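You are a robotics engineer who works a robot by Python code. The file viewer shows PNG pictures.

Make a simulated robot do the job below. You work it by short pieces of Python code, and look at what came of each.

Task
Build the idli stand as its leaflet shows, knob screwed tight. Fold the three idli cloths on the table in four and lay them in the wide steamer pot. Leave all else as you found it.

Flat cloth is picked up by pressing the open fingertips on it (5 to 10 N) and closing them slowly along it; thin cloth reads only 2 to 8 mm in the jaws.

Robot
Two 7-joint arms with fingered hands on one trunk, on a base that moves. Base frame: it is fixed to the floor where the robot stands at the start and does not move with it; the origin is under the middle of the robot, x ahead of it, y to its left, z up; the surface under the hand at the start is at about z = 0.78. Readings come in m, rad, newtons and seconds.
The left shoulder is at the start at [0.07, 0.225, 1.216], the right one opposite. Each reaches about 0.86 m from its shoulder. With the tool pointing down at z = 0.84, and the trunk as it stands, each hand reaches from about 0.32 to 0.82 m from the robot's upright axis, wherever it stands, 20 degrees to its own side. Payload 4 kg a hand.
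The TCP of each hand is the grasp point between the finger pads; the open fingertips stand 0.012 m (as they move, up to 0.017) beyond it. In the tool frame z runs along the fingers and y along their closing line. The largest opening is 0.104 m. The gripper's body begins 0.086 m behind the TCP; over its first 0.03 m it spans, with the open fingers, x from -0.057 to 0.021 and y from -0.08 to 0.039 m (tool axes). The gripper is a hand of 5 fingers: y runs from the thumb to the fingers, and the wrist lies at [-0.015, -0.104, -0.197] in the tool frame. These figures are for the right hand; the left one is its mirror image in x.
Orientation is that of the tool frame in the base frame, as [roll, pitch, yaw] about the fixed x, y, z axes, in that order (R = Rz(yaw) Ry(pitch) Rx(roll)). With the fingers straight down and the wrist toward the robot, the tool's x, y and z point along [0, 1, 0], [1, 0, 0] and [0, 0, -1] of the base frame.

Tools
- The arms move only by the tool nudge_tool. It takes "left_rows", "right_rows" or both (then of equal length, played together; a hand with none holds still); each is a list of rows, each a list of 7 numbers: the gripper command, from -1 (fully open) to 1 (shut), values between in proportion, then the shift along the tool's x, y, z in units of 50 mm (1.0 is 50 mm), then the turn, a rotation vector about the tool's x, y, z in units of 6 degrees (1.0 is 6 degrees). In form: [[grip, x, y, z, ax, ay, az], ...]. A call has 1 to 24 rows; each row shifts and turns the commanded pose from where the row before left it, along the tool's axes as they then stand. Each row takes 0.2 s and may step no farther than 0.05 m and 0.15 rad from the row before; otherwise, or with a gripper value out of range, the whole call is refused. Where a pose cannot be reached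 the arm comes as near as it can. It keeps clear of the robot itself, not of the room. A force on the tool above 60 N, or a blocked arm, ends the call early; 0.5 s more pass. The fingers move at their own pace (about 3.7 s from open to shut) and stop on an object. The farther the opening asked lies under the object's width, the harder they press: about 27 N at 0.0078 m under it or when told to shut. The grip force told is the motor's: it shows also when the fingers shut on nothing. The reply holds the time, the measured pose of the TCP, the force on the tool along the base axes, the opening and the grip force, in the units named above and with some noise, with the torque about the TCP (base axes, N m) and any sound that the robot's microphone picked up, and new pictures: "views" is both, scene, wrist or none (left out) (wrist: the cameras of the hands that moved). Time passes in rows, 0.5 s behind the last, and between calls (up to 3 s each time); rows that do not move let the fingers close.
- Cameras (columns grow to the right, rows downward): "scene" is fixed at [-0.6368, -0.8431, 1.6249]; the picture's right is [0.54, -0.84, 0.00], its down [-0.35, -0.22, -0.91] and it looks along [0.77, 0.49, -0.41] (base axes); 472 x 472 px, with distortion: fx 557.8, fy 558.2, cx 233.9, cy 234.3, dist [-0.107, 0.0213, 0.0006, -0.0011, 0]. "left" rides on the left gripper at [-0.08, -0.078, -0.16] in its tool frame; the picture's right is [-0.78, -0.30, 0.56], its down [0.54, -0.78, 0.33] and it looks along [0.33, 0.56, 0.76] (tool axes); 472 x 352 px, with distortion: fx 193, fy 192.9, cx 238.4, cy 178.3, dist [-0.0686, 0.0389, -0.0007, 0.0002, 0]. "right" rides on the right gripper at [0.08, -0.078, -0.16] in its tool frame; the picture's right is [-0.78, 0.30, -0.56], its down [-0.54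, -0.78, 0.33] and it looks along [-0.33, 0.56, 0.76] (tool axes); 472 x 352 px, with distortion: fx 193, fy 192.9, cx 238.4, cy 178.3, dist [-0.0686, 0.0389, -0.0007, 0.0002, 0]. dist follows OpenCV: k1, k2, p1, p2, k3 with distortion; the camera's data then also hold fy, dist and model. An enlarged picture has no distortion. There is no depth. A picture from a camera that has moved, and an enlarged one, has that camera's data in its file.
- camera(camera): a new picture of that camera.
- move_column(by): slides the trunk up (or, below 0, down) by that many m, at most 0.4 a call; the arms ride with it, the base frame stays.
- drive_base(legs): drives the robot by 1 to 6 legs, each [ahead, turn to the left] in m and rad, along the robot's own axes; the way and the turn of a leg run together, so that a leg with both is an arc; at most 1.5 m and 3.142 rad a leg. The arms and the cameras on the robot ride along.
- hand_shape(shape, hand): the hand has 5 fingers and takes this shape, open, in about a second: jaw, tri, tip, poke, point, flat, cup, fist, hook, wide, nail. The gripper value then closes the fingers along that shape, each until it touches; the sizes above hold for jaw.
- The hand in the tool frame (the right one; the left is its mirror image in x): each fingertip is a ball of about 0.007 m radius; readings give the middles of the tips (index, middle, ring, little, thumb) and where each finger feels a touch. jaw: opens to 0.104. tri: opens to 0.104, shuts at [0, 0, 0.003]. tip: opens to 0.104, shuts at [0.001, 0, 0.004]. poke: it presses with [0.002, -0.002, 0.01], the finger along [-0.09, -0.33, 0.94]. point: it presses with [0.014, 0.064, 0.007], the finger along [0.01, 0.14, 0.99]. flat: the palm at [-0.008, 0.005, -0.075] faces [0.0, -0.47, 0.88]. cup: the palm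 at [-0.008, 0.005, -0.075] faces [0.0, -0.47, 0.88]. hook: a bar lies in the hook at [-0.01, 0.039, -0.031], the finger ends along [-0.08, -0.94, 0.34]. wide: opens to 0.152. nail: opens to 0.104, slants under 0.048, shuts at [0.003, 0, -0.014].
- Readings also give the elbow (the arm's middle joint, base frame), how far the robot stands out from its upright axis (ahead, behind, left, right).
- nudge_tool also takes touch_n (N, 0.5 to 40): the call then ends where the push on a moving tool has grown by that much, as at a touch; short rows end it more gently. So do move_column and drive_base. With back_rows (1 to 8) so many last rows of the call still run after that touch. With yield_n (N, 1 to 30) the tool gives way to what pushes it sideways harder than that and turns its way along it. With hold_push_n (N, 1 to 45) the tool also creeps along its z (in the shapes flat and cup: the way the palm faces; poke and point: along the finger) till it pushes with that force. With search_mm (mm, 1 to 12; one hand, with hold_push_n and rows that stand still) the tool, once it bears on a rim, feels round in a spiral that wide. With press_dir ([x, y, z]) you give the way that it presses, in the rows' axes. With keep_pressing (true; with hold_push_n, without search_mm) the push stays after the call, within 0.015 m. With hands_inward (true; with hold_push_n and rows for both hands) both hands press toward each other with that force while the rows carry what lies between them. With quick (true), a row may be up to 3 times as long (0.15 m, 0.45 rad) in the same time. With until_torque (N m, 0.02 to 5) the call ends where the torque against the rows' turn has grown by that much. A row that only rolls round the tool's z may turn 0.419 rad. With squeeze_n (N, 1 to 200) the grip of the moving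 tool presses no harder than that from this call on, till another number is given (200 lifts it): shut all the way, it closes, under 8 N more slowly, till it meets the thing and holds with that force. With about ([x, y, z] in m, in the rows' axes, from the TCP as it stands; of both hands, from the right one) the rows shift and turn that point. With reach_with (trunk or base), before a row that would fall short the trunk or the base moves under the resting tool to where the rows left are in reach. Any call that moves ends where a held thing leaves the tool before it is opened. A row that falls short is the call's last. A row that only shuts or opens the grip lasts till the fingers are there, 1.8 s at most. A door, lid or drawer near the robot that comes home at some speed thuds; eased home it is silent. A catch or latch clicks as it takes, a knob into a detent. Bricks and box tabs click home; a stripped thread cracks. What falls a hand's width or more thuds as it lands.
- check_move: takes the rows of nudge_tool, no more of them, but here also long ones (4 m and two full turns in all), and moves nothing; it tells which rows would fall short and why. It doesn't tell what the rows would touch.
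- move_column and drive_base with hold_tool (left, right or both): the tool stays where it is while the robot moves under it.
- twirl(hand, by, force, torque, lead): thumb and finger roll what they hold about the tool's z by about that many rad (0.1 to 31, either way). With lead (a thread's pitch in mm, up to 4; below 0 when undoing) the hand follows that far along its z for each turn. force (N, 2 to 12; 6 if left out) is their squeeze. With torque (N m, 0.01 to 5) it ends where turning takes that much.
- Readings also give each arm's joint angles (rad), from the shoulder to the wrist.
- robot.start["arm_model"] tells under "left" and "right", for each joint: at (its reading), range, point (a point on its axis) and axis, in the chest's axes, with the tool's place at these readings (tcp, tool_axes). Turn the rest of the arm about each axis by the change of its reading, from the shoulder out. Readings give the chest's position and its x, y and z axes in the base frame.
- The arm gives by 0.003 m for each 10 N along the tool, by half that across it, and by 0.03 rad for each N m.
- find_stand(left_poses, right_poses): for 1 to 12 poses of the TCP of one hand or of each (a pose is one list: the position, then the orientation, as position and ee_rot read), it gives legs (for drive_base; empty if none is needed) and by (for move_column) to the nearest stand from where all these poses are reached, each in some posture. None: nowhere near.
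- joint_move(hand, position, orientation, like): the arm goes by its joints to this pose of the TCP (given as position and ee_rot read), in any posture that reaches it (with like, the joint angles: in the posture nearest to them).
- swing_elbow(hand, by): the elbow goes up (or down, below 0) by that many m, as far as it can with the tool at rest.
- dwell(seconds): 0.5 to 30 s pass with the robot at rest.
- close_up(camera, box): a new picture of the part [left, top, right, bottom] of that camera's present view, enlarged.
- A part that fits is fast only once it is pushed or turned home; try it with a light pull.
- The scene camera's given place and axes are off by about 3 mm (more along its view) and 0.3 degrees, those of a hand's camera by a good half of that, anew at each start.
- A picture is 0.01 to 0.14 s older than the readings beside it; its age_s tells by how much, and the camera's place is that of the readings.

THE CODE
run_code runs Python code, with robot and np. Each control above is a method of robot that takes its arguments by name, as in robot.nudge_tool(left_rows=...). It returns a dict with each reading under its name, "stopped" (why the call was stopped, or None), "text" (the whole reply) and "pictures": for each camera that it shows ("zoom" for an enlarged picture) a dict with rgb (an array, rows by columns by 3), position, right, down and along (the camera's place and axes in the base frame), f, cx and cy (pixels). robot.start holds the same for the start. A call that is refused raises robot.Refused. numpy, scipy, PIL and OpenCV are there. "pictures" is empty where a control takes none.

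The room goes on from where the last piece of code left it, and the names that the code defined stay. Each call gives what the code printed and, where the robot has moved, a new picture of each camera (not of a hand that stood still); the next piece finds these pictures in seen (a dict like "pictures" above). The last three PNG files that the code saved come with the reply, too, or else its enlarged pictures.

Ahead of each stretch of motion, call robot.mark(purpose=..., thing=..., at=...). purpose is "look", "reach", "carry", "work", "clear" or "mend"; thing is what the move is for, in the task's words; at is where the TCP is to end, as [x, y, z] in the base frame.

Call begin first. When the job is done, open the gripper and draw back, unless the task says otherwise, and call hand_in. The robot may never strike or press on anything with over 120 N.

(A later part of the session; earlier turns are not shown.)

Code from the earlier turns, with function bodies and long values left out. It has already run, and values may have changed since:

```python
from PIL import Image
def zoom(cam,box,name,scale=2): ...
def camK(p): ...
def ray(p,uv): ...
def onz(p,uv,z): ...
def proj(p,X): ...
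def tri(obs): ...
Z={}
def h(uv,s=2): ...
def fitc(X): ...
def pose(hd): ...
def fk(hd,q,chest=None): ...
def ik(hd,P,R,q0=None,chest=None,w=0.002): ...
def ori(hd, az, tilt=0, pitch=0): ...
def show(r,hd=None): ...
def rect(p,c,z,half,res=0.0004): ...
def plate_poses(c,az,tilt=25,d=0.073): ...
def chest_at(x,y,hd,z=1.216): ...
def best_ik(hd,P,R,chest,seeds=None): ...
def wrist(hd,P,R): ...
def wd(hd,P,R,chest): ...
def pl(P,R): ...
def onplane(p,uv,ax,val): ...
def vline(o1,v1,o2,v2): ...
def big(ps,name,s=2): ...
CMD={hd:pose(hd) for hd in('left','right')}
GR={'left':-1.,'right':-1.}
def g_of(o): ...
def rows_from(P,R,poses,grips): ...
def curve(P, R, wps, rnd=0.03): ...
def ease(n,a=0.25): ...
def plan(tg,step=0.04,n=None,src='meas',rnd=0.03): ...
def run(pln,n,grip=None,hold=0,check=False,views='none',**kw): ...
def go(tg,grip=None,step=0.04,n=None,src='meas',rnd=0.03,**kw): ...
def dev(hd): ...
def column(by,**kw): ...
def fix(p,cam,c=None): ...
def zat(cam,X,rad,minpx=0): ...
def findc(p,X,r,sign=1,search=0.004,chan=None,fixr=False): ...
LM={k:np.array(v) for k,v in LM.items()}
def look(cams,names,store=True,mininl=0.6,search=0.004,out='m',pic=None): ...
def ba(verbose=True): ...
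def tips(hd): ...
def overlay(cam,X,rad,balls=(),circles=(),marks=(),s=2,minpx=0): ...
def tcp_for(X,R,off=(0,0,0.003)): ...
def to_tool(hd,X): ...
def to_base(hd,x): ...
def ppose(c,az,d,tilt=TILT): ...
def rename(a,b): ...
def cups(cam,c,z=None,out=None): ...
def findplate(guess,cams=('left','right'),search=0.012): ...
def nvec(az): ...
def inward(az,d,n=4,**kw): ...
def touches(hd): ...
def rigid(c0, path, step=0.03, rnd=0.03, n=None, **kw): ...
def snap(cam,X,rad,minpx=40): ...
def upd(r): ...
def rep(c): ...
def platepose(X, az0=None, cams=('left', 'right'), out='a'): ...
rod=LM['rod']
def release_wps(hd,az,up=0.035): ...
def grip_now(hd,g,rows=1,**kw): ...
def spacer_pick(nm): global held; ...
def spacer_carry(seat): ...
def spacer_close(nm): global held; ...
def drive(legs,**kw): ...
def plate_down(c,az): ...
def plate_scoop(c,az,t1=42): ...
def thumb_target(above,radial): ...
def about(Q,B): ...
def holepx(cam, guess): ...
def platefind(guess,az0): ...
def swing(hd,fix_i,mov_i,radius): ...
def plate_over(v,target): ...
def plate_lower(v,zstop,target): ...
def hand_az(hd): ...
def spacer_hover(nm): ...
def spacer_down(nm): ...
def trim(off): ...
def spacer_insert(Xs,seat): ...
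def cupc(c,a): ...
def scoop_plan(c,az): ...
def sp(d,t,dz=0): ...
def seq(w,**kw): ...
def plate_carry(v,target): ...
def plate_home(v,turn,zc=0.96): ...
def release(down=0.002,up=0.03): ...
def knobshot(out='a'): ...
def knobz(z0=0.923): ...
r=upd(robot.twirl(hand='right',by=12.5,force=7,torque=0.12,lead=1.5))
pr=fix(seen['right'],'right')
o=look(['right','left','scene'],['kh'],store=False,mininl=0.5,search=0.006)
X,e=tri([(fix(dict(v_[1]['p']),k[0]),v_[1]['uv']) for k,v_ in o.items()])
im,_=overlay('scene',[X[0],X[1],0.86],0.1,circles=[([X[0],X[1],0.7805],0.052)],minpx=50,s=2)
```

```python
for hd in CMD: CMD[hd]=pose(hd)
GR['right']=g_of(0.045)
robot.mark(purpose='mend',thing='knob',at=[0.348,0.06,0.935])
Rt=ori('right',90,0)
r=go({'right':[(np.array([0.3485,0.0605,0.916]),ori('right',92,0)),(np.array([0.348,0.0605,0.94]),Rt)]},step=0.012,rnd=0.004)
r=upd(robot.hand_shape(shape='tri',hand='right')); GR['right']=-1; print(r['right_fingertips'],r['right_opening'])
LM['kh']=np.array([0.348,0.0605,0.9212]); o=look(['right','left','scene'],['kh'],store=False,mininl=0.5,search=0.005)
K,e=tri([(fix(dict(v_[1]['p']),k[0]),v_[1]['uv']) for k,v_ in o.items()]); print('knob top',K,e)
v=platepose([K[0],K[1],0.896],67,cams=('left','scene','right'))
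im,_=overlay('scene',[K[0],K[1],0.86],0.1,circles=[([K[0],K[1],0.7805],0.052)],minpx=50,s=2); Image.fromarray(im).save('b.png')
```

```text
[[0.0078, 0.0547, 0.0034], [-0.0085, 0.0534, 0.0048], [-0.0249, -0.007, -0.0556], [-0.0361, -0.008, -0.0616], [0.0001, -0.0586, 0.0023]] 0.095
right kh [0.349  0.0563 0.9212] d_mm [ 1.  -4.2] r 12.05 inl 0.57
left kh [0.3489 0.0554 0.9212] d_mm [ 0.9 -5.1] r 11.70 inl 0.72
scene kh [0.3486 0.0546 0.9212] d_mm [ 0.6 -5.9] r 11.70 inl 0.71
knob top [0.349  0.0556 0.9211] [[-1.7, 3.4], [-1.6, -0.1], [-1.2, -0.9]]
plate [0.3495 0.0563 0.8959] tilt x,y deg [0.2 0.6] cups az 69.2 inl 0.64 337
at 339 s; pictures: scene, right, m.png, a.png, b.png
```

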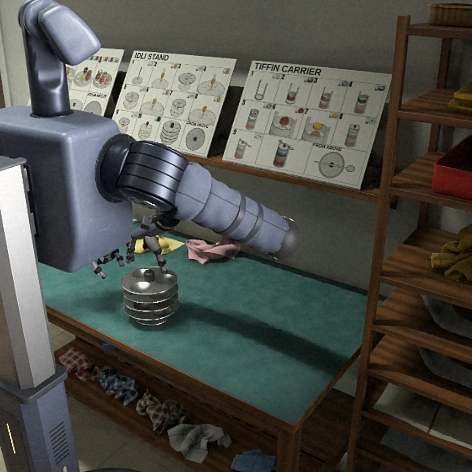

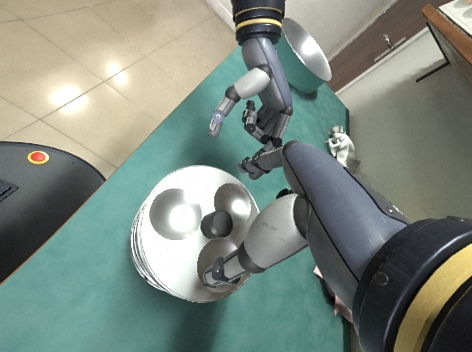

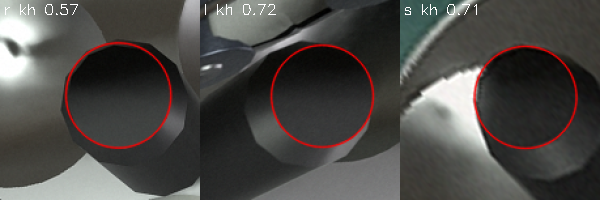

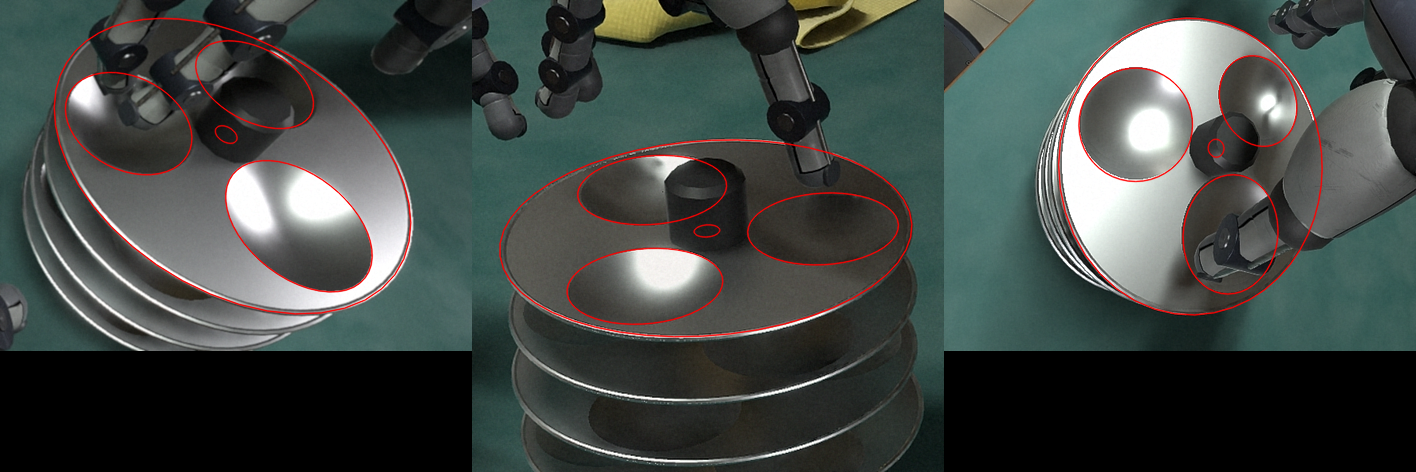

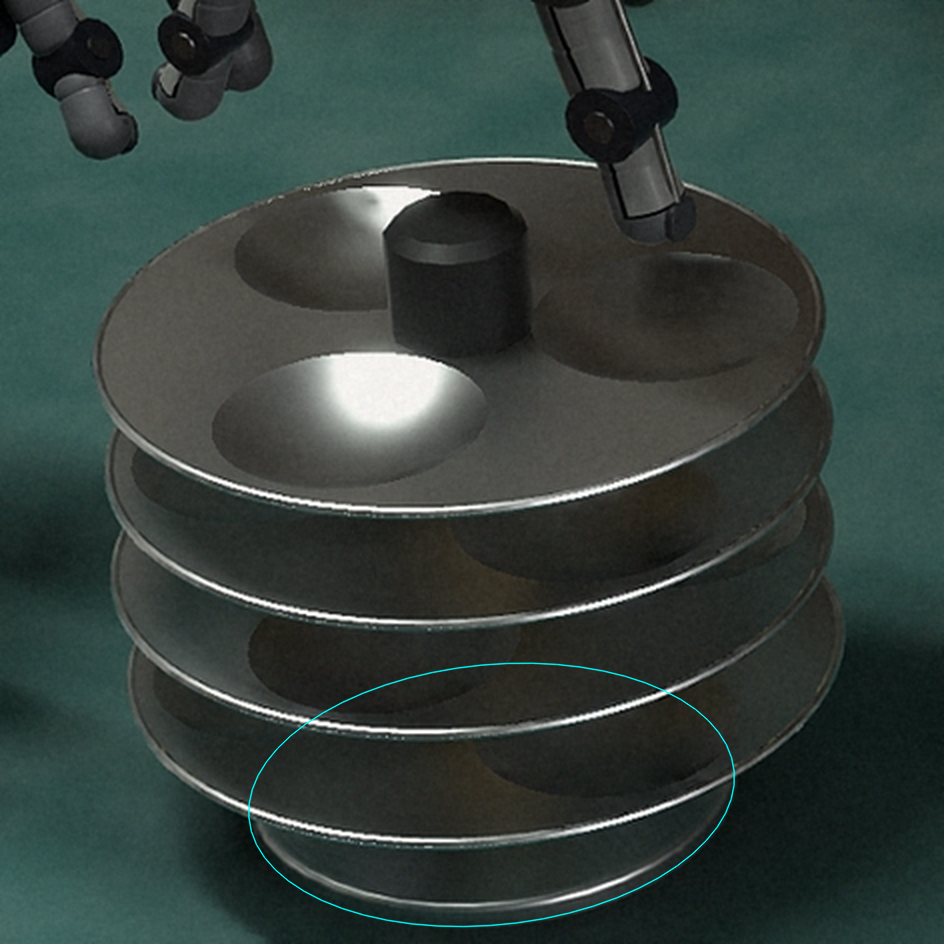

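```python
robot.mark(purpose='work',thing='knob',at=[0.349,0.0557,0.914])
Pg=tcp_for([0.349,0.0558,0.911],Rt,(0,-0.0005,0.003))
r=go({'right':[(Pg,Rt)]},grip={'right':g_of(0.04)},step=0.008,hold=1); print(r['right_fingertips'],pose('right')[0]-Pg)
r=grip_now('right',1,2,squeeze_n=20); show(r,'right'); print(r['right_fingertips'])
T0=np.array(r['right_torque']); F0=np.array(r['right_contact_force'])
v=platepose([K[0],K[1],0.896],69,cams=('left','scene','right'))
```

```text
[[0.0085, 0.0269, 0.0042], [-0.0089, 0.0266, 0.0034], [-0.0249, -0.007, -0.0556], [-0.0372, -0.0079, -0.0624], [0.0002, -0.0279, 0.0029]] [ 0.0006 -0.0001 -0.0003]
t 343.1 stopped None
right pos [0.3495, 0.056, 0.9135] rot [-3.14, 0.002, -3.138] F [1.2, -1.3, -0.7] T [0.46, 0.0, 0.19] open 0.0215 ff 14.2 elbow [0.308, -0.354, 1.124] q [0.876, 0.469, -1.475, 1.93, 1.012, -0.932, -0.168]
   left_mean force [0.84, 0.69, -0.6]
   right_mean force [0.97, -1.76, -0.52]
   right_touch [[0.005, 0.0143, 0.0035], [-0.0062, 0.013, 0.0042], None, None, [0.0, -0.0148, 0.0007]]
   right joints allow a turn about the tool's z of [2.094, -3.142]
[[0.0093, 0.0158, 0.0042], [-0.0094, 0.0158, 0.0038], [-0.0251, -0.0066, -0.0616], [-0.0352, -0.0071, -0.0675], [0.0, -0.0204, 0.0023]]
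plate [0.3493 0.0559 0.8962] tilt x,y deg [0.3 0.2] cups az 68.8 inl 0.59 336
at 343 s; pictures: scene, right, a.png
```

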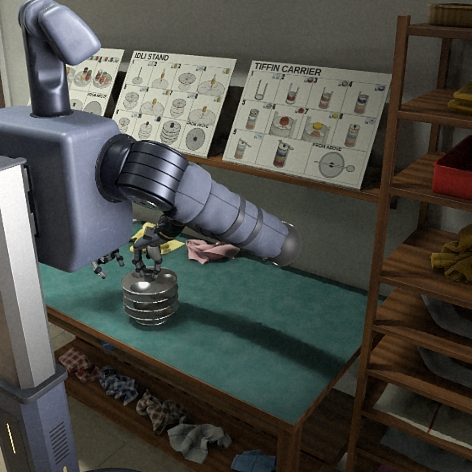

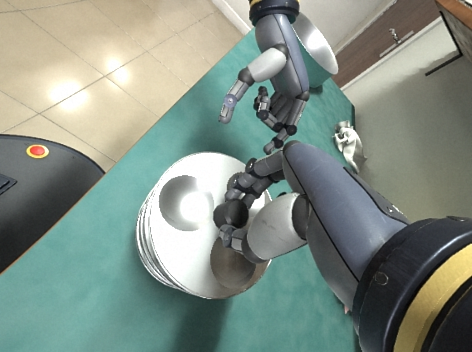

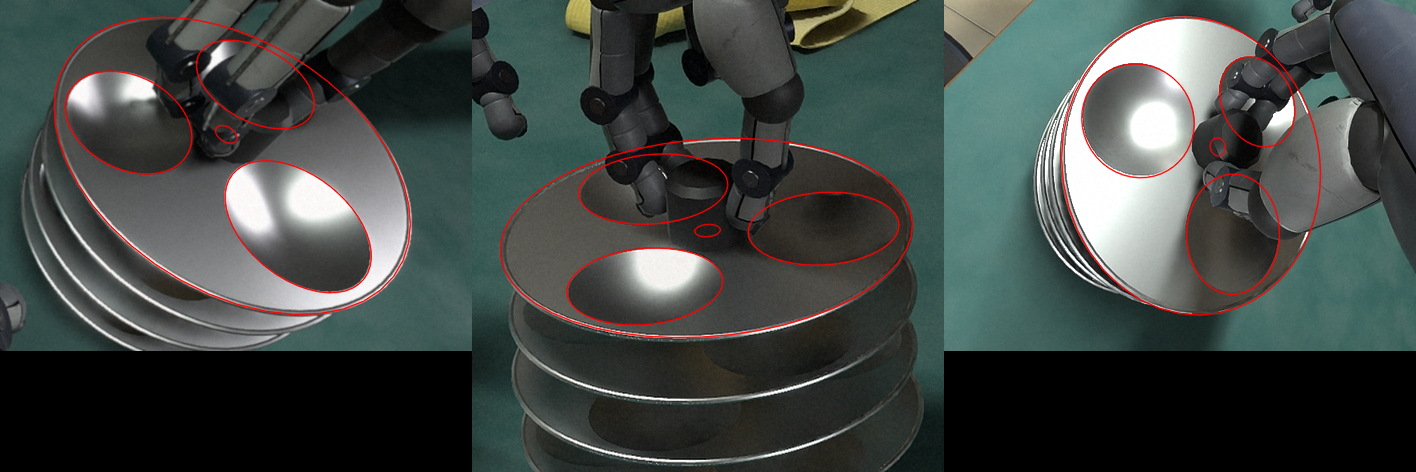

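```python
def knobpic(z=0.9211):
    ims=[]
    for cam in('right','left'):
        X=np.array([K[0],K[1],z]); q=fix(zat(cam,X,0.03,56),cam); im=rect(q,X[:2],z,0.022,0.0001)
        ims.append(np.clip((im/255.)**0.5*300,0,255).astype('u1'))
    return np.hstack(ims)
k0=knobpic()
rows=[[1,0,0,0,0,0,0]]*4+[[1,0,0,0,0,0,2/6]]*14+[[1,0,0,0,0,0,0]]*2
r=upd(robot.nudge_tool(right_rows=rows,hold_push_n=10,until_torque=0.55,views='none')); show(r,'right'); print(r['right_fingertips'])
print('dT',np.array(r['right_torque'])-T0,'hand az',np.degrees(np.arctan2(pose('right')[1][1,1],pose('right')[1][0,1])))
v=platepose([K[0],K[1],0.896],None,cams=('left','scene','right'))
Image.fromarray(np.vstack([k0,knobpic()])).save('b.png')
```

```text
t 347.2 stopped None
right pos [0.3497, 0.0558, 0.9113] rot [-3.142, 0.0, 2.658] F [2.2, -3.9, 9.2] T [0.02, 0.14, 0.16] open 0.0191 ff 20.0 elbow [0.268, -0.349, 1.08] q [0.675, 0.452, -1.368, 2.049, 0.51, -1.11, 0.415]
   left_mean force [-0.02, 0.0, -0.44]
   right_mean force [2.15, -3.67, 9.3]
   right_touch [[0.008, 0.0108, 0.0038], [-0.0061, 0.0115, 0.0027], None, None, [-0.002, -0.0145, 0.0011]]
   right joints allow a turn about the tool's z of [1.571, -3.665]
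[[0.0097, 0.015, 0.0047], [-0.0084, 0.0149, 0.0029], [-0.0252, -0.0047, -0.0655], [-0.0371, -0.005, -0.0701], [-0.0029, -0.0197, 0.0022]]
dT [-0.44  0.14 -0.03] hand az 62.29218194577281
plate [0.3495 0.0556 0.8961] tilt x,y deg [-0.2  0.1] cups az 66.4 inl 0.61 331
at 347 s; pictures: scene, right, a.png, b.png
```

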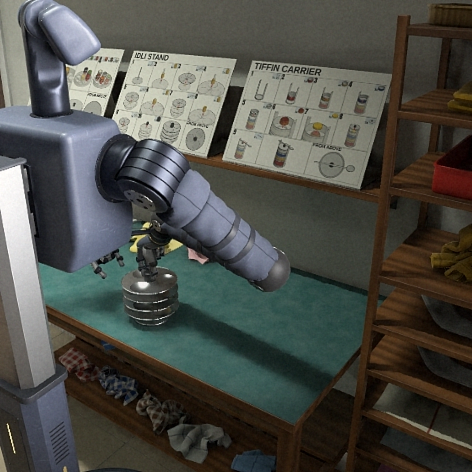

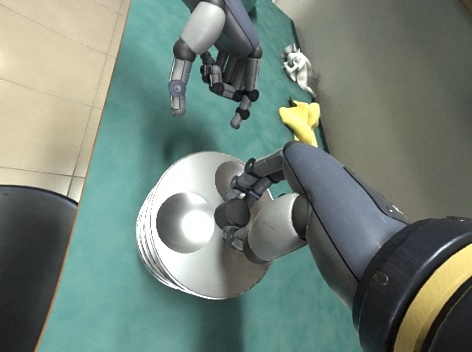

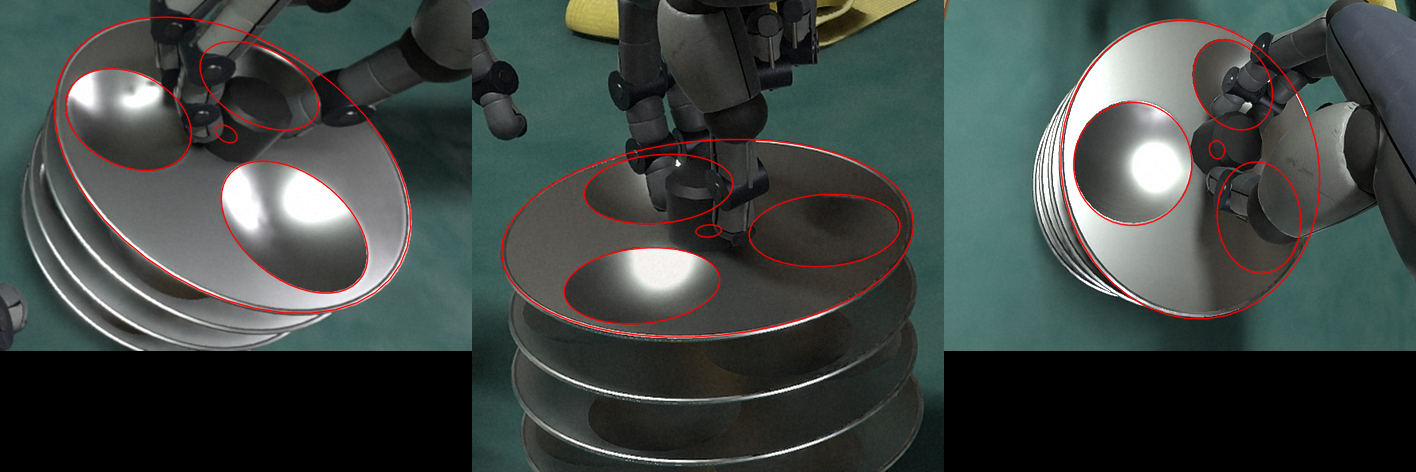

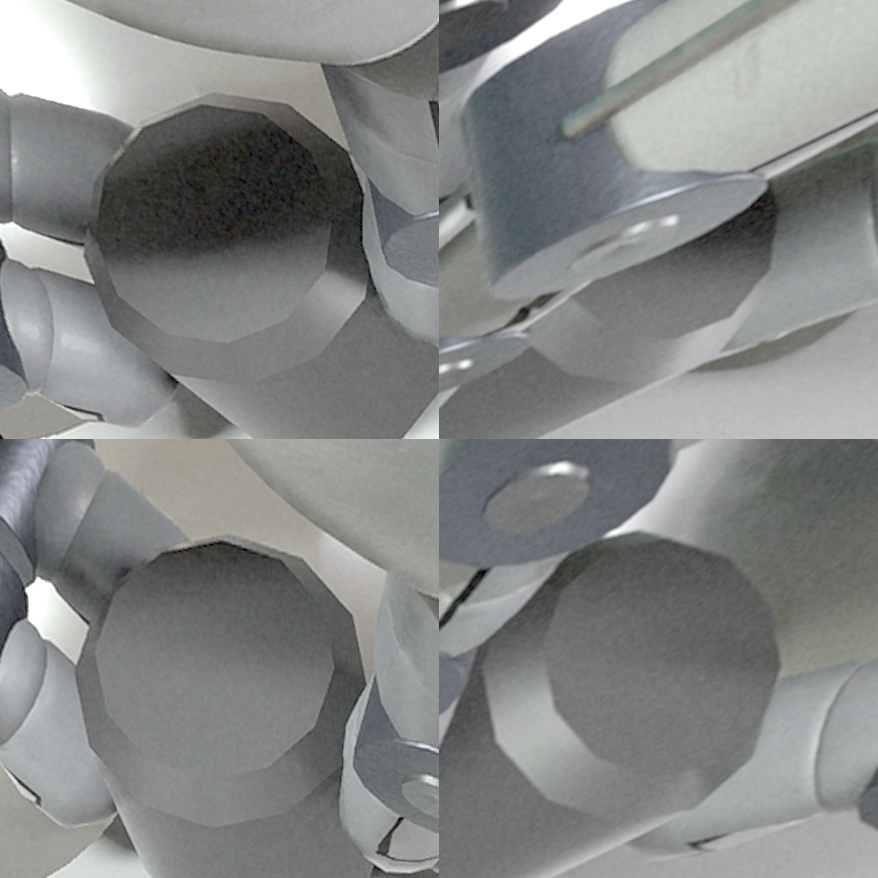

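```python
k0=knobpic()
rows=[[1,0,0,0,0,0,2/6]]*7+[[1,0,0,0,0,0,0]]*2
r=upd(robot.nudge_tool(right_rows=rows,hold_push_n=12,until_torque=0.4,views='none')); show(r,'right'); print(r['right_fingertips'])
print('hand az',np.degrees(np.arctan2(pose('right')[1][1,1],pose('right')[1][0,1])))
v=platepose([K[0],K[1],0.896],None,cams=('left','scene','right'))
Image.fromarray(np.vstack([k0,knobpic()])).save('b.png')
```

```text
t 349.8 stopped None
right pos [0.3506, 0.0553, 0.9108] rot [3.138, 0.003, 2.419] F [2.8, -4.4, 11.5] T [0.33, 0.12, 0.28] open 0.0195 ff 19.5 elbow [0.247, -0.336, 1.059] q [0.576, 0.408, -1.328, 2.08, 0.293, -1.25, 0.637]
   left_mean force [-0.04, -0.1, -0.84]
   right_mean force [1.78, -5.19, 12.1]
   right_touch [[0.0071, 0.0117, 0.0035], [-0.0062, 0.0108, 0.0027], None, None, [-0.0004, -0.0148, 0.0021]]
   right joints allow a turn about the tool's z of [1.396, -3.84]
[[0.0075, 0.0165, 0.0041], [-0.0084, 0.0149, 0.0029], [-0.0252, -0.0047, -0.0655], [-0.0371, -0.005, -0.0701], [-0.0024, -0.0189, 0.0011]]
hand az 48.59910817554053
plate [0.3496 0.056  0.8959] tilt x,y deg [-0.1  0.1] cups az 65.0 inl 0.6 341
at 350 s; pictures: scene, right, a.png, b.png
```

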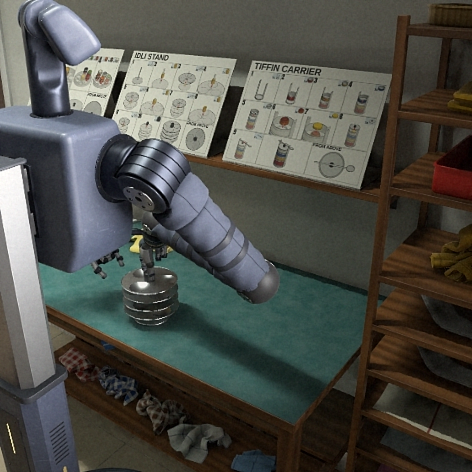

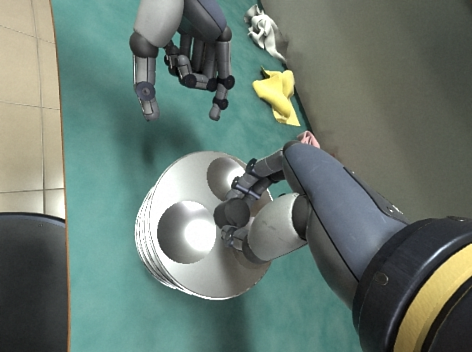

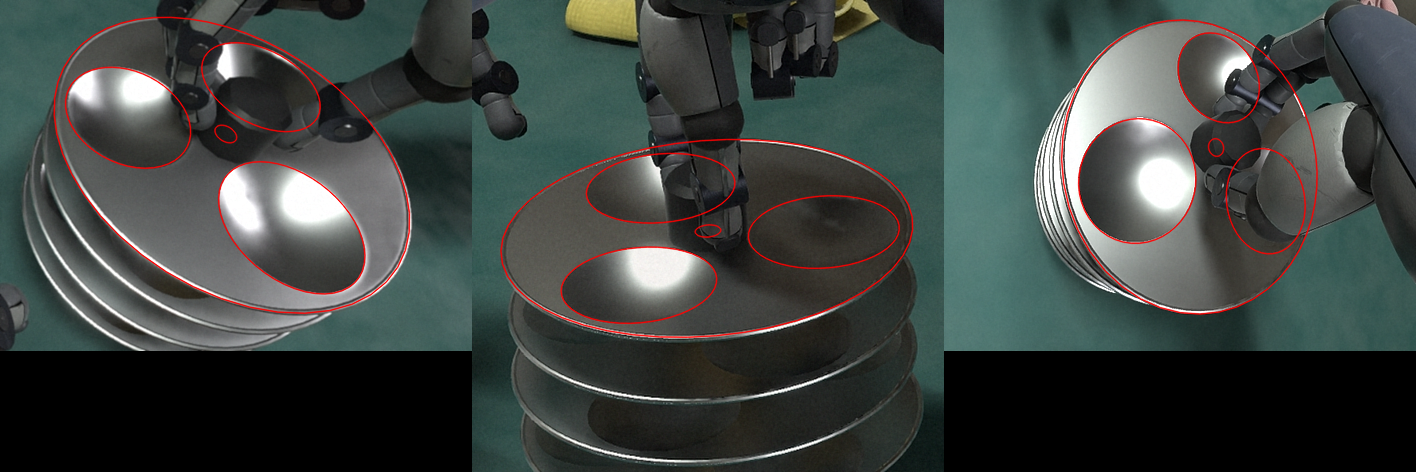

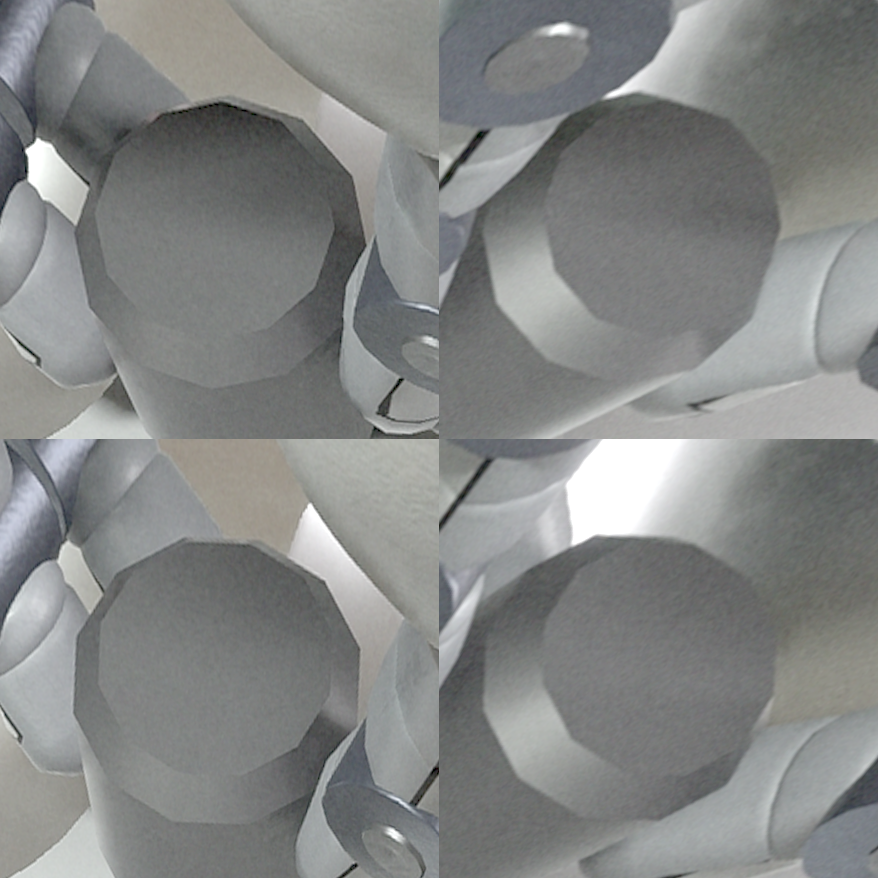

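```python
k0=knobpic()
rows=[[1,0,0,0,0,0,2/6]]*8+[[1,0,0,0,0,0,0]]*2
r=upd(robot.nudge_tool(right_rows=rows,hold_push_n=12,until_torque=0.35,views='none')); show(r,'right'); print(r['right_fingertips'])
print('hand az',np.degrees(np.arctan2(pose('right')[1][1,1],pose('right')[1][0,1])))
v=platepose([K[0],K[1],0.896],None,cams=('left','scene','right'))
Image.fromarray(np.vstack([k0,knobpic()])).save('b.png')
im,_=overlay('scene',[K[0],K[1],0.86],0.1,minpx=50,s=2); Image.fromarray(np.clip((im/255.)**0.6*290,0,255).astype('u1')).save('c.png')
```

```text
t 351.6 stopped stopped in row 5 (right hand): the torque grew by the amount asked; the commanded pose is now the measured one
right pos [0.3505, 0.0552, 0.9115] rot [3.14, 0.005, 2.306] F [1.4, -3.0, 2.5] T [0.39, -0.01, 0.34] open 0.0191 ff 20.3 elbow [0.238, -0.327, 1.049] q [0.534, 0.38, -1.312, 2.093, 0.202, -1.328, 0.728]
   right_touch [[0.0073, 0.0118, 0.004], [-0.0066, 0.0099, 0.0031], None, None, [0.002, -0.0153, 0.0022]]
   right joints allow a turn about the tool's z of [1.222, -4.014]
   stopped in row 5 (right hand) the torque grew by the amount asked; the commanded pose is now the measured one
[[0.0075, 0.0165, 0.0041], [-0.0082, 0.0135, 0.0024], [-0.0252, -0.0047, -0.0655], [-0.0371, -0.005, -0.0701], [0.001, -0.0196, 0.0019]]
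hand az 42.124523817297124
plate [0.3486 0.0573 0.896 ] tilt x,y deg [-0.1  0.2] cups az 58.8 inl 0.7 355
at 352 s; pictures: scene, right, a.png, b.png, c.png
```

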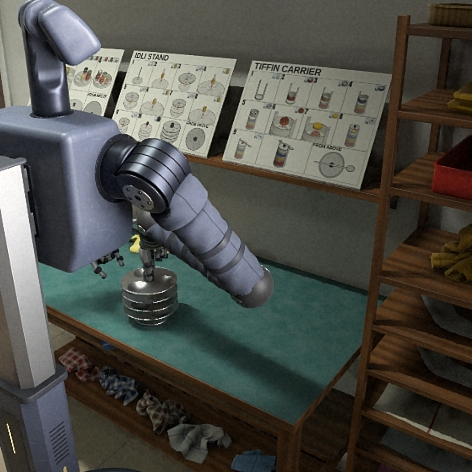

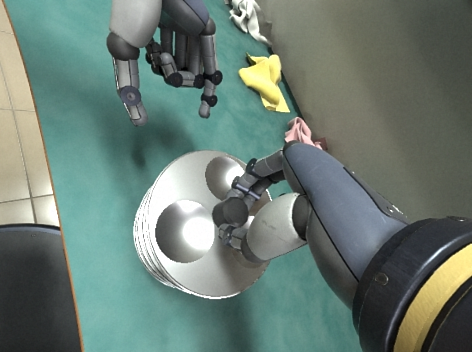

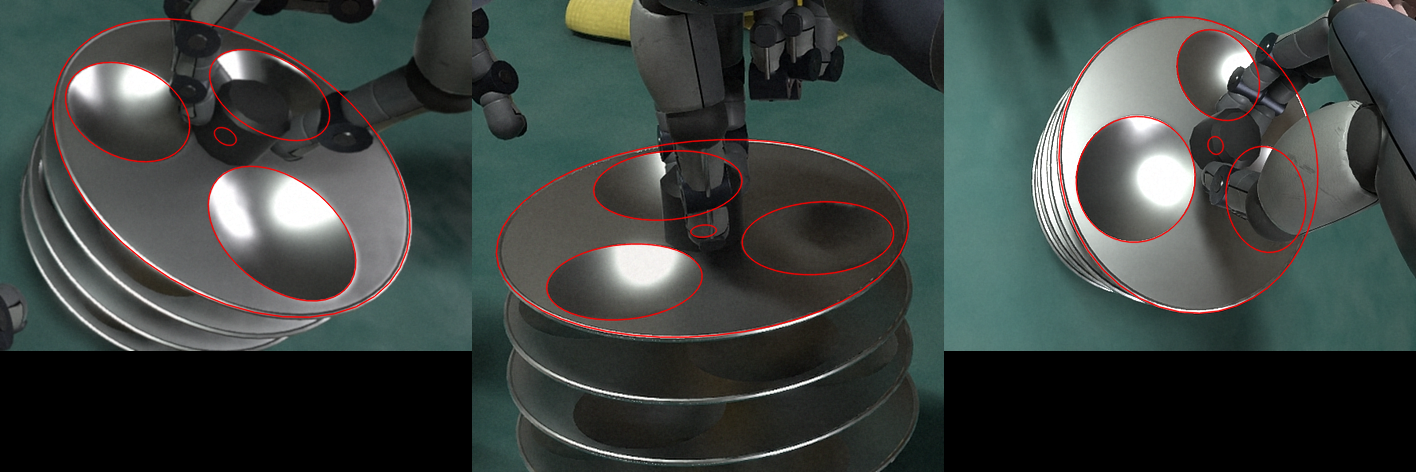

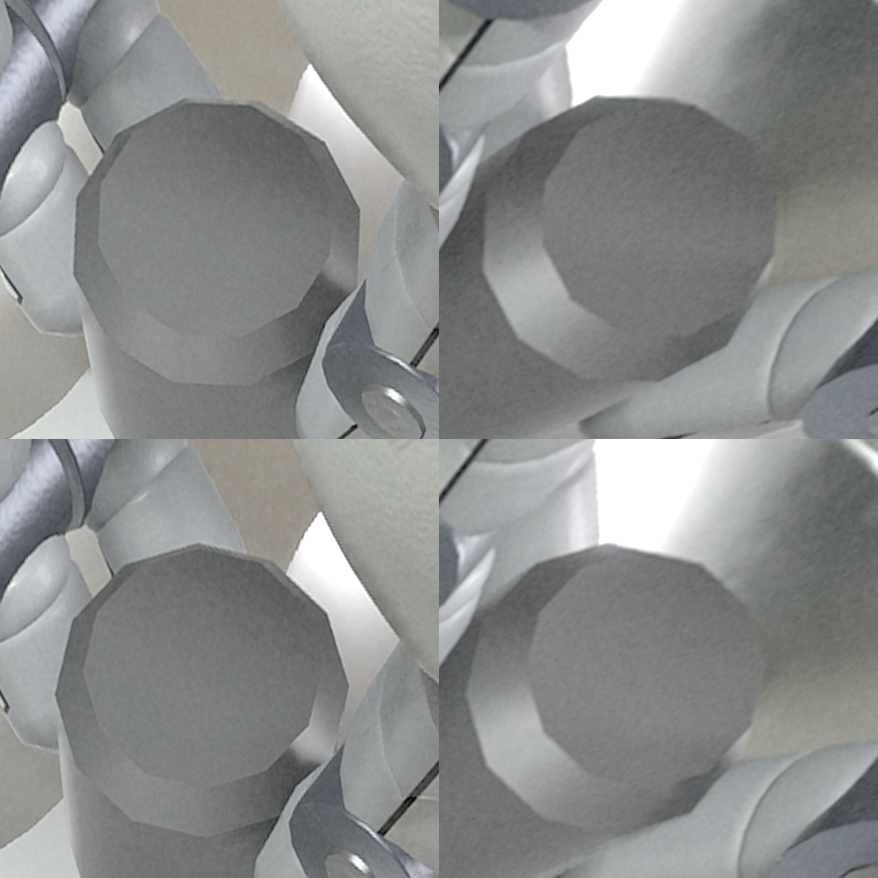

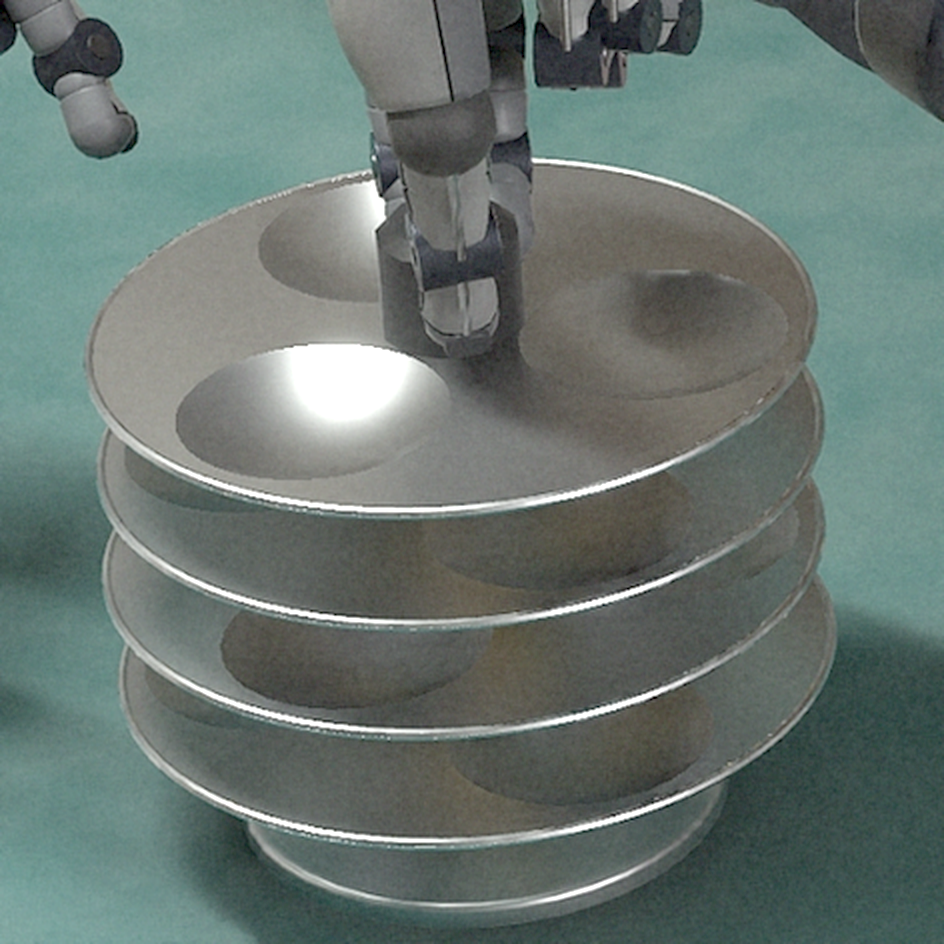

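```python
for hd in CMD: CMD[hd]=pose(hd)
P,R=pose('right')
robot.mark(purpose='clear',thing='knob',at=[0.37,0.02,0.99])
r=grip_now('right',g_of(0.05)); print('torque after letting go',r['right_torque'],r['right_contact_force'])
tg={'right':[(P+[0,0,0.035],R),(np.array([0.40,-0.02,0.99]),ori('right',25,15))],'left':[(np.array([0.40,0.27,0.99]),ori('left',0,20))]}
r=go(tg,step=0.03); show(r)
v=platepose([0.3486,0.0573,0.896],59,cams=('left','scene','right'))
K=np.array([v[0],v[1],0.921]); STAND=v.copy()
az4=np.degrees(v[5])
circ=[]
for k,z in enumerate([0.8173,0.8433,0.8692,0.895]):
    for j in range(3): circ.append((cupc(v,az4+60*(3-k)+120*j)+[0,0,z],0.028))
im,_=overlay('scene',[K[0],K[1],0.86],0.1,circles=[c_ for c_ in circ if (c_[0][:2]-v[:2])@np.array([0.77,0.49])<-0.012],minpx=50,s=2); Image.fromarray(np.clip((im/255.)**0.6*290,0,255).astype('u1')).save('c.png')
```

```text
torque after letting go [0.39, 0.06, 0.08] [1.2, -2.0, 1.1]
t 355.4 stopped None
left pos [0.3994, 0.2699, 0.9902] rot [3.14, 0.349, 1.567] F [-1.9, -0.6, -1.3] T [-0.25, -0.53, 0.05] open 0.0601 ff 0.0 elbow [0.084, 0.553, 1.276] q [0.068, 1.478, -0.6, 2.302, 0.672, -0.618, 1.227]
right pos [0.3996, -0.0195, 0.9904] rot [3.14, -0.26, 2.009] F [-0.6, -1.3, -1.9] T [0.39, 0.19, -0.08] open 0.0495 ff 0.1 elbow [0.225, -0.398, 1.08] q [0.529, 0.609, -0.967, 2.251, 0.527, -1.311, 0.881]
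   left joints allow a turn about the tool's z of [0.175, -2.094]
   right joints allow a turn about the tool's z of [0.873, -4.014]
plate [0.3485 0.0571 0.8961] tilt x,y deg [-0.   0.3] cups az 59.7 inl 0.73 363
at 355 s; pictures: scene, right, left, a.png, c.png
```

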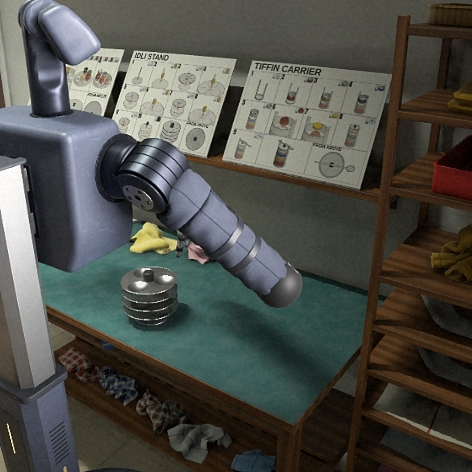

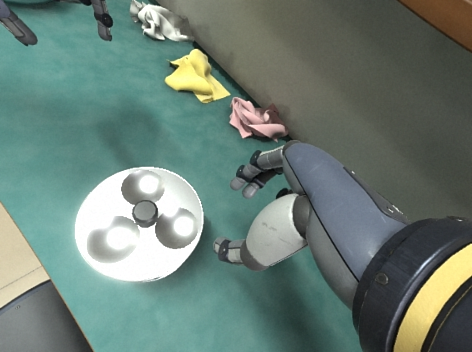

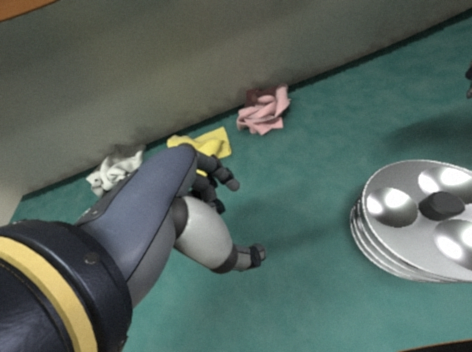

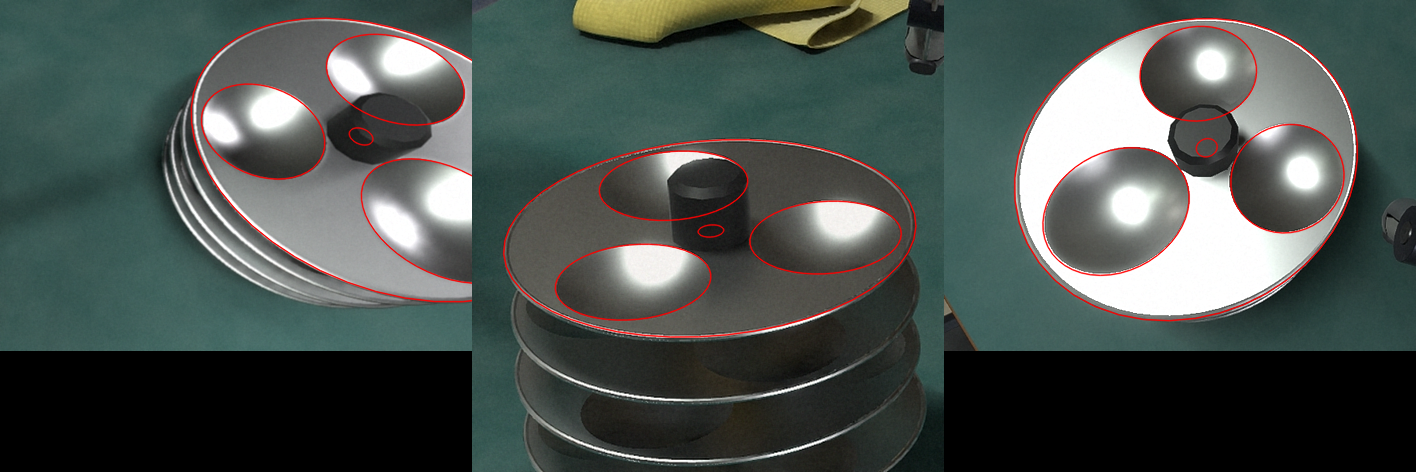

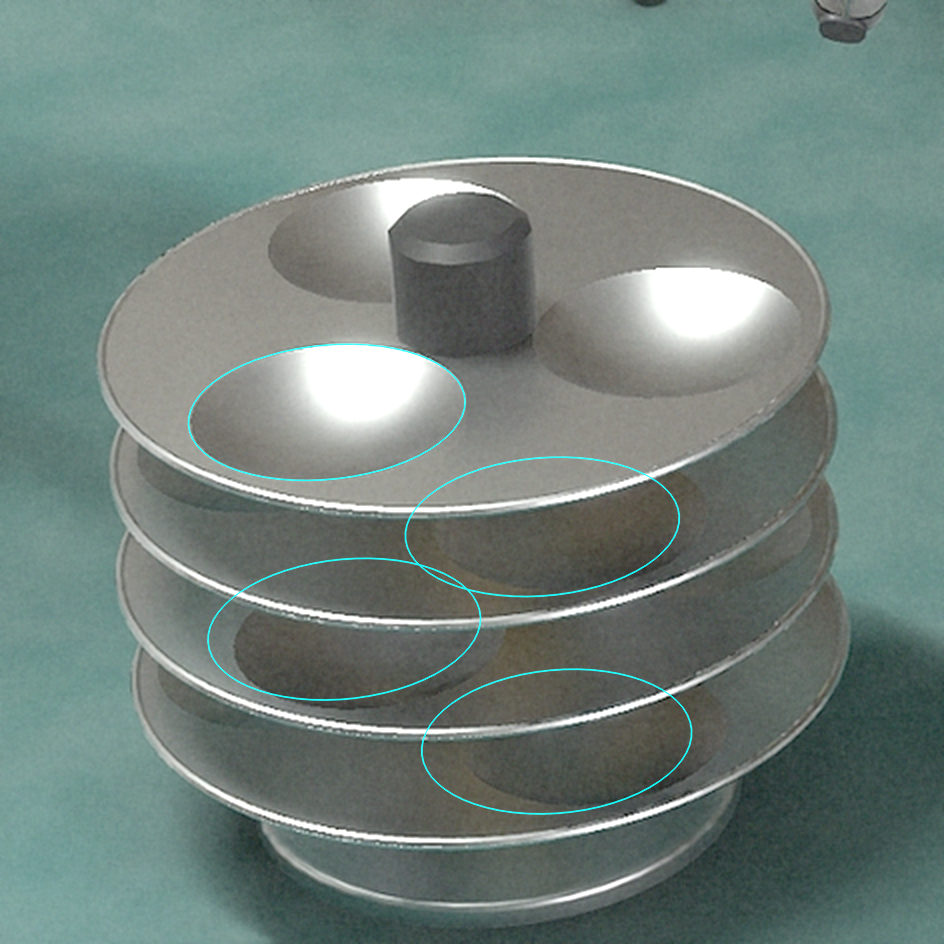

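```python
p1_=fix(Z['pot1'],'right'); p0_=fix(Z['pot0'],'right')
bot=onz(p1_,h([(0,432),(190,465),(400,425),(560,355),(604,285)]),0.785); print('pot bottom',fitc(bot))
for z in [0.86,0.87,0.88,0.89]:
    print(z,fitc(onz(p1_,h([(0,229),(200,219),(400,180),(500,130),(530,75),(450,2)]),z)),fitc(onz(p0_,h([(0,293),(200,228),(360,212),(436,255),(330,368),(0,512)]),z)))
print('table corner',onz(p1_,h((833,41)),0.7803),onz(p0_,h((755,142)),0.7803),'left edge',onz(p1_,h((530,90)),0.7803))
pl_=fix(seen['left'],'left'); pr=fix(seen['right'],'right')
print('back edge',onz(pl_,[(22,195),(330,70),(440,22)],0.7803))
print('front',onz(pr,[(0,204),(92,351)],0.7803))
ims=[]
for cam in['right','left','scene']:
    q=fix(zat(cam,[0.74,0.25,0.79],0.22),cam); ims.append(rect(q,[0.72,0.25],0.785,0.24,0.001))
Image.fromarray(np.hstack(ims)).save('a.png')
zoom('right',[115,0,305,150],'b'); zoom('left',[70,70,310,210],'c')
```

```text
pot bottom (array([0.4483, 0.8446]), np.float64(0.1349514026437948), np.float64(0.003449649247369536))
0.86 (array([0.4563, 0.8726]), np.float64(0.14784870931169702), np.float64(0.0006127987733620598)) (array([0.455 , 0.8823]), np.float64(0.15136511228974686), np.float64(0.002577075549758551))
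0.87 (array([0.4488, 0.839 ]), np.float64(0.14187691115147663), np.float64(0.0005880470484103068)) (array([0.4475, 0.8412]), np.float64(0.1447027223001982), np.float64(0.0024636446403151994))
0.88 (array([0.4414, 0.8054]), np.float64(0.13590511299125094), np.float64(0.0005632953234585715)) (array([0.4401, 0.8002]), np.float64(0.13804033231064183), np.float64(0.002350213730871766))
0.89 (array([0.4339, 0.7718]), np.float64(0.12993331483102857), np.float64(0.0005385435985068667)) (array([0.4326, 0.7591]), np.float64(0.13137794232109604), np.float64(0.0022367828214283395))
table corner [0.8742 1.0124 0.7803] [0.8755 1.0128 0.7803] left edge [0.6738 1.0256 0.7803]
back edge [[ 0.8797  1.0176  0.7803]
 [ 0.8184 -0.1102  0.7803]
 [ 0.8062 -0.4313  0.7803]]
front [[ 0.2203  0.2379  0.7803]
 [ 0.2076 -0.0212  0.7803]]
at 355 s; pictures: a.png, b.png, c.png
```

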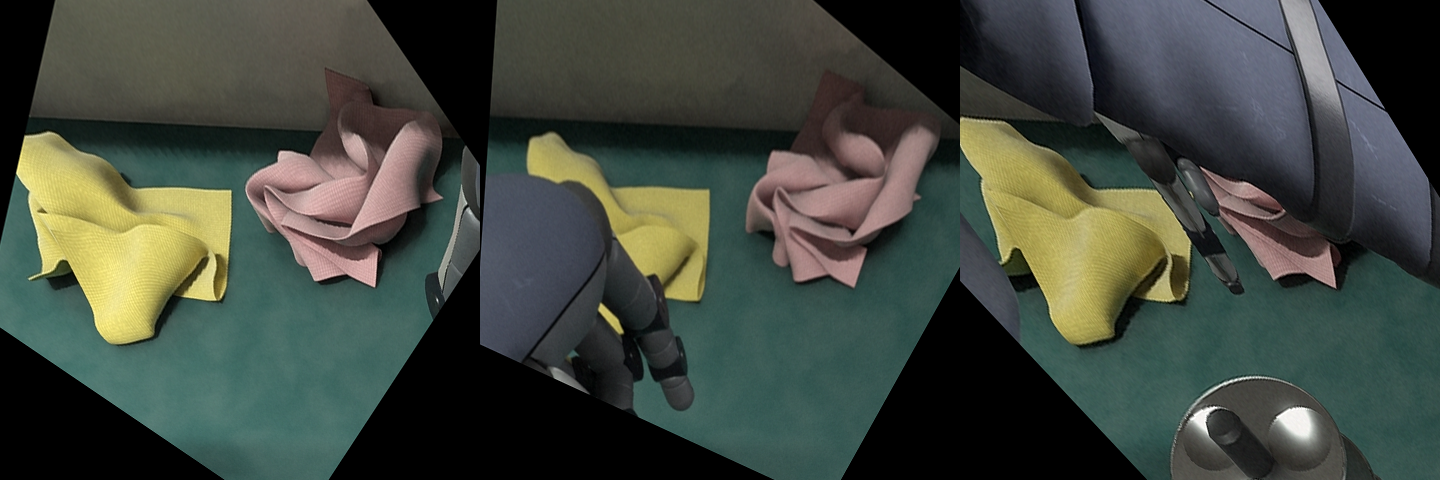

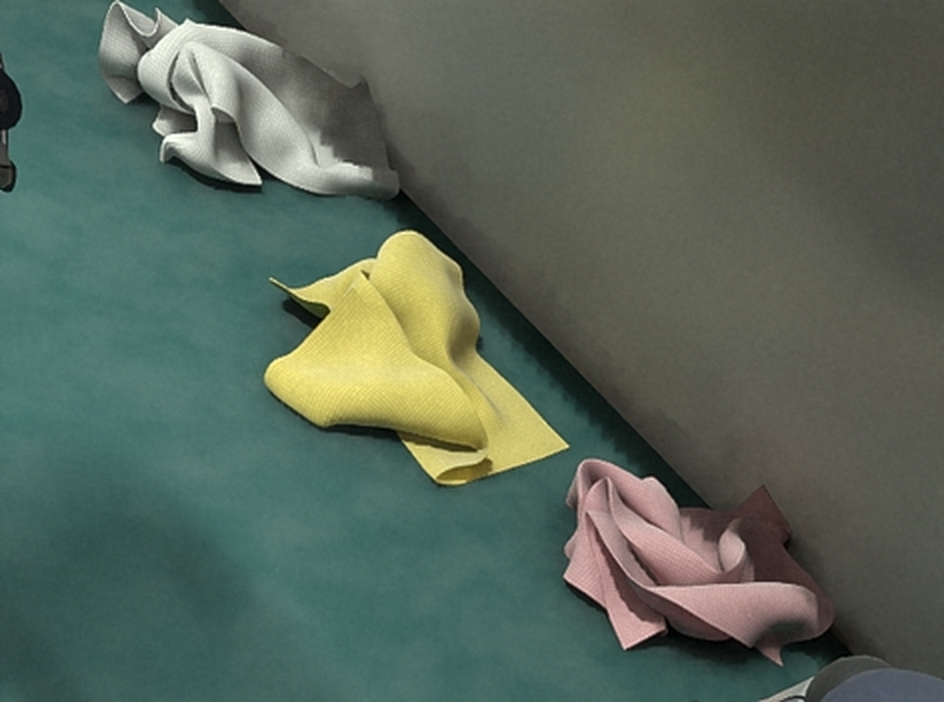

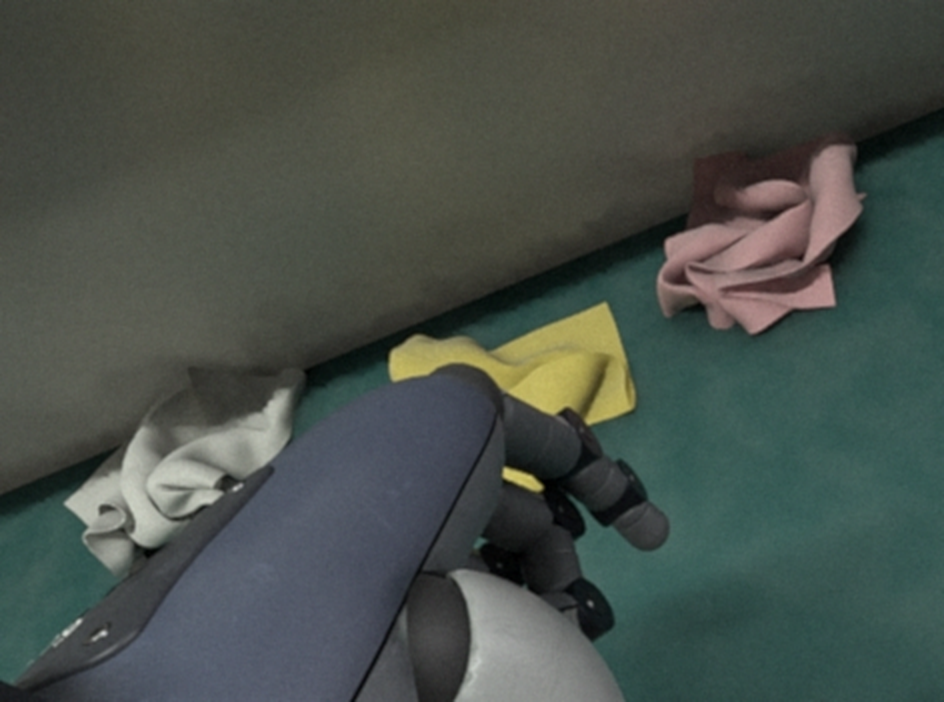

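```python
r=robot.camera(camera='scene')
p=r['pictures']['scene']
Image.fromarray(p['rgb']).resize((944,944),Image.LANCZOS).save('sc.png')
z=zat('scene',np.array([0.74,0.38,0.80]),0.40,120)
Image.fromarray(z['rgb']).resize((1100,1100),Image.LANCZOS).save('z1.png')
r=robot.camera(camera='left')
Image.fromarray(r['pictures']['left']['rgb']).resize((944,704),Image.LANCZOS).save('l.png')
print(r['text'])
```

```text
taken
at 355 s; pictures: sc.png, z1.png, l.png
```

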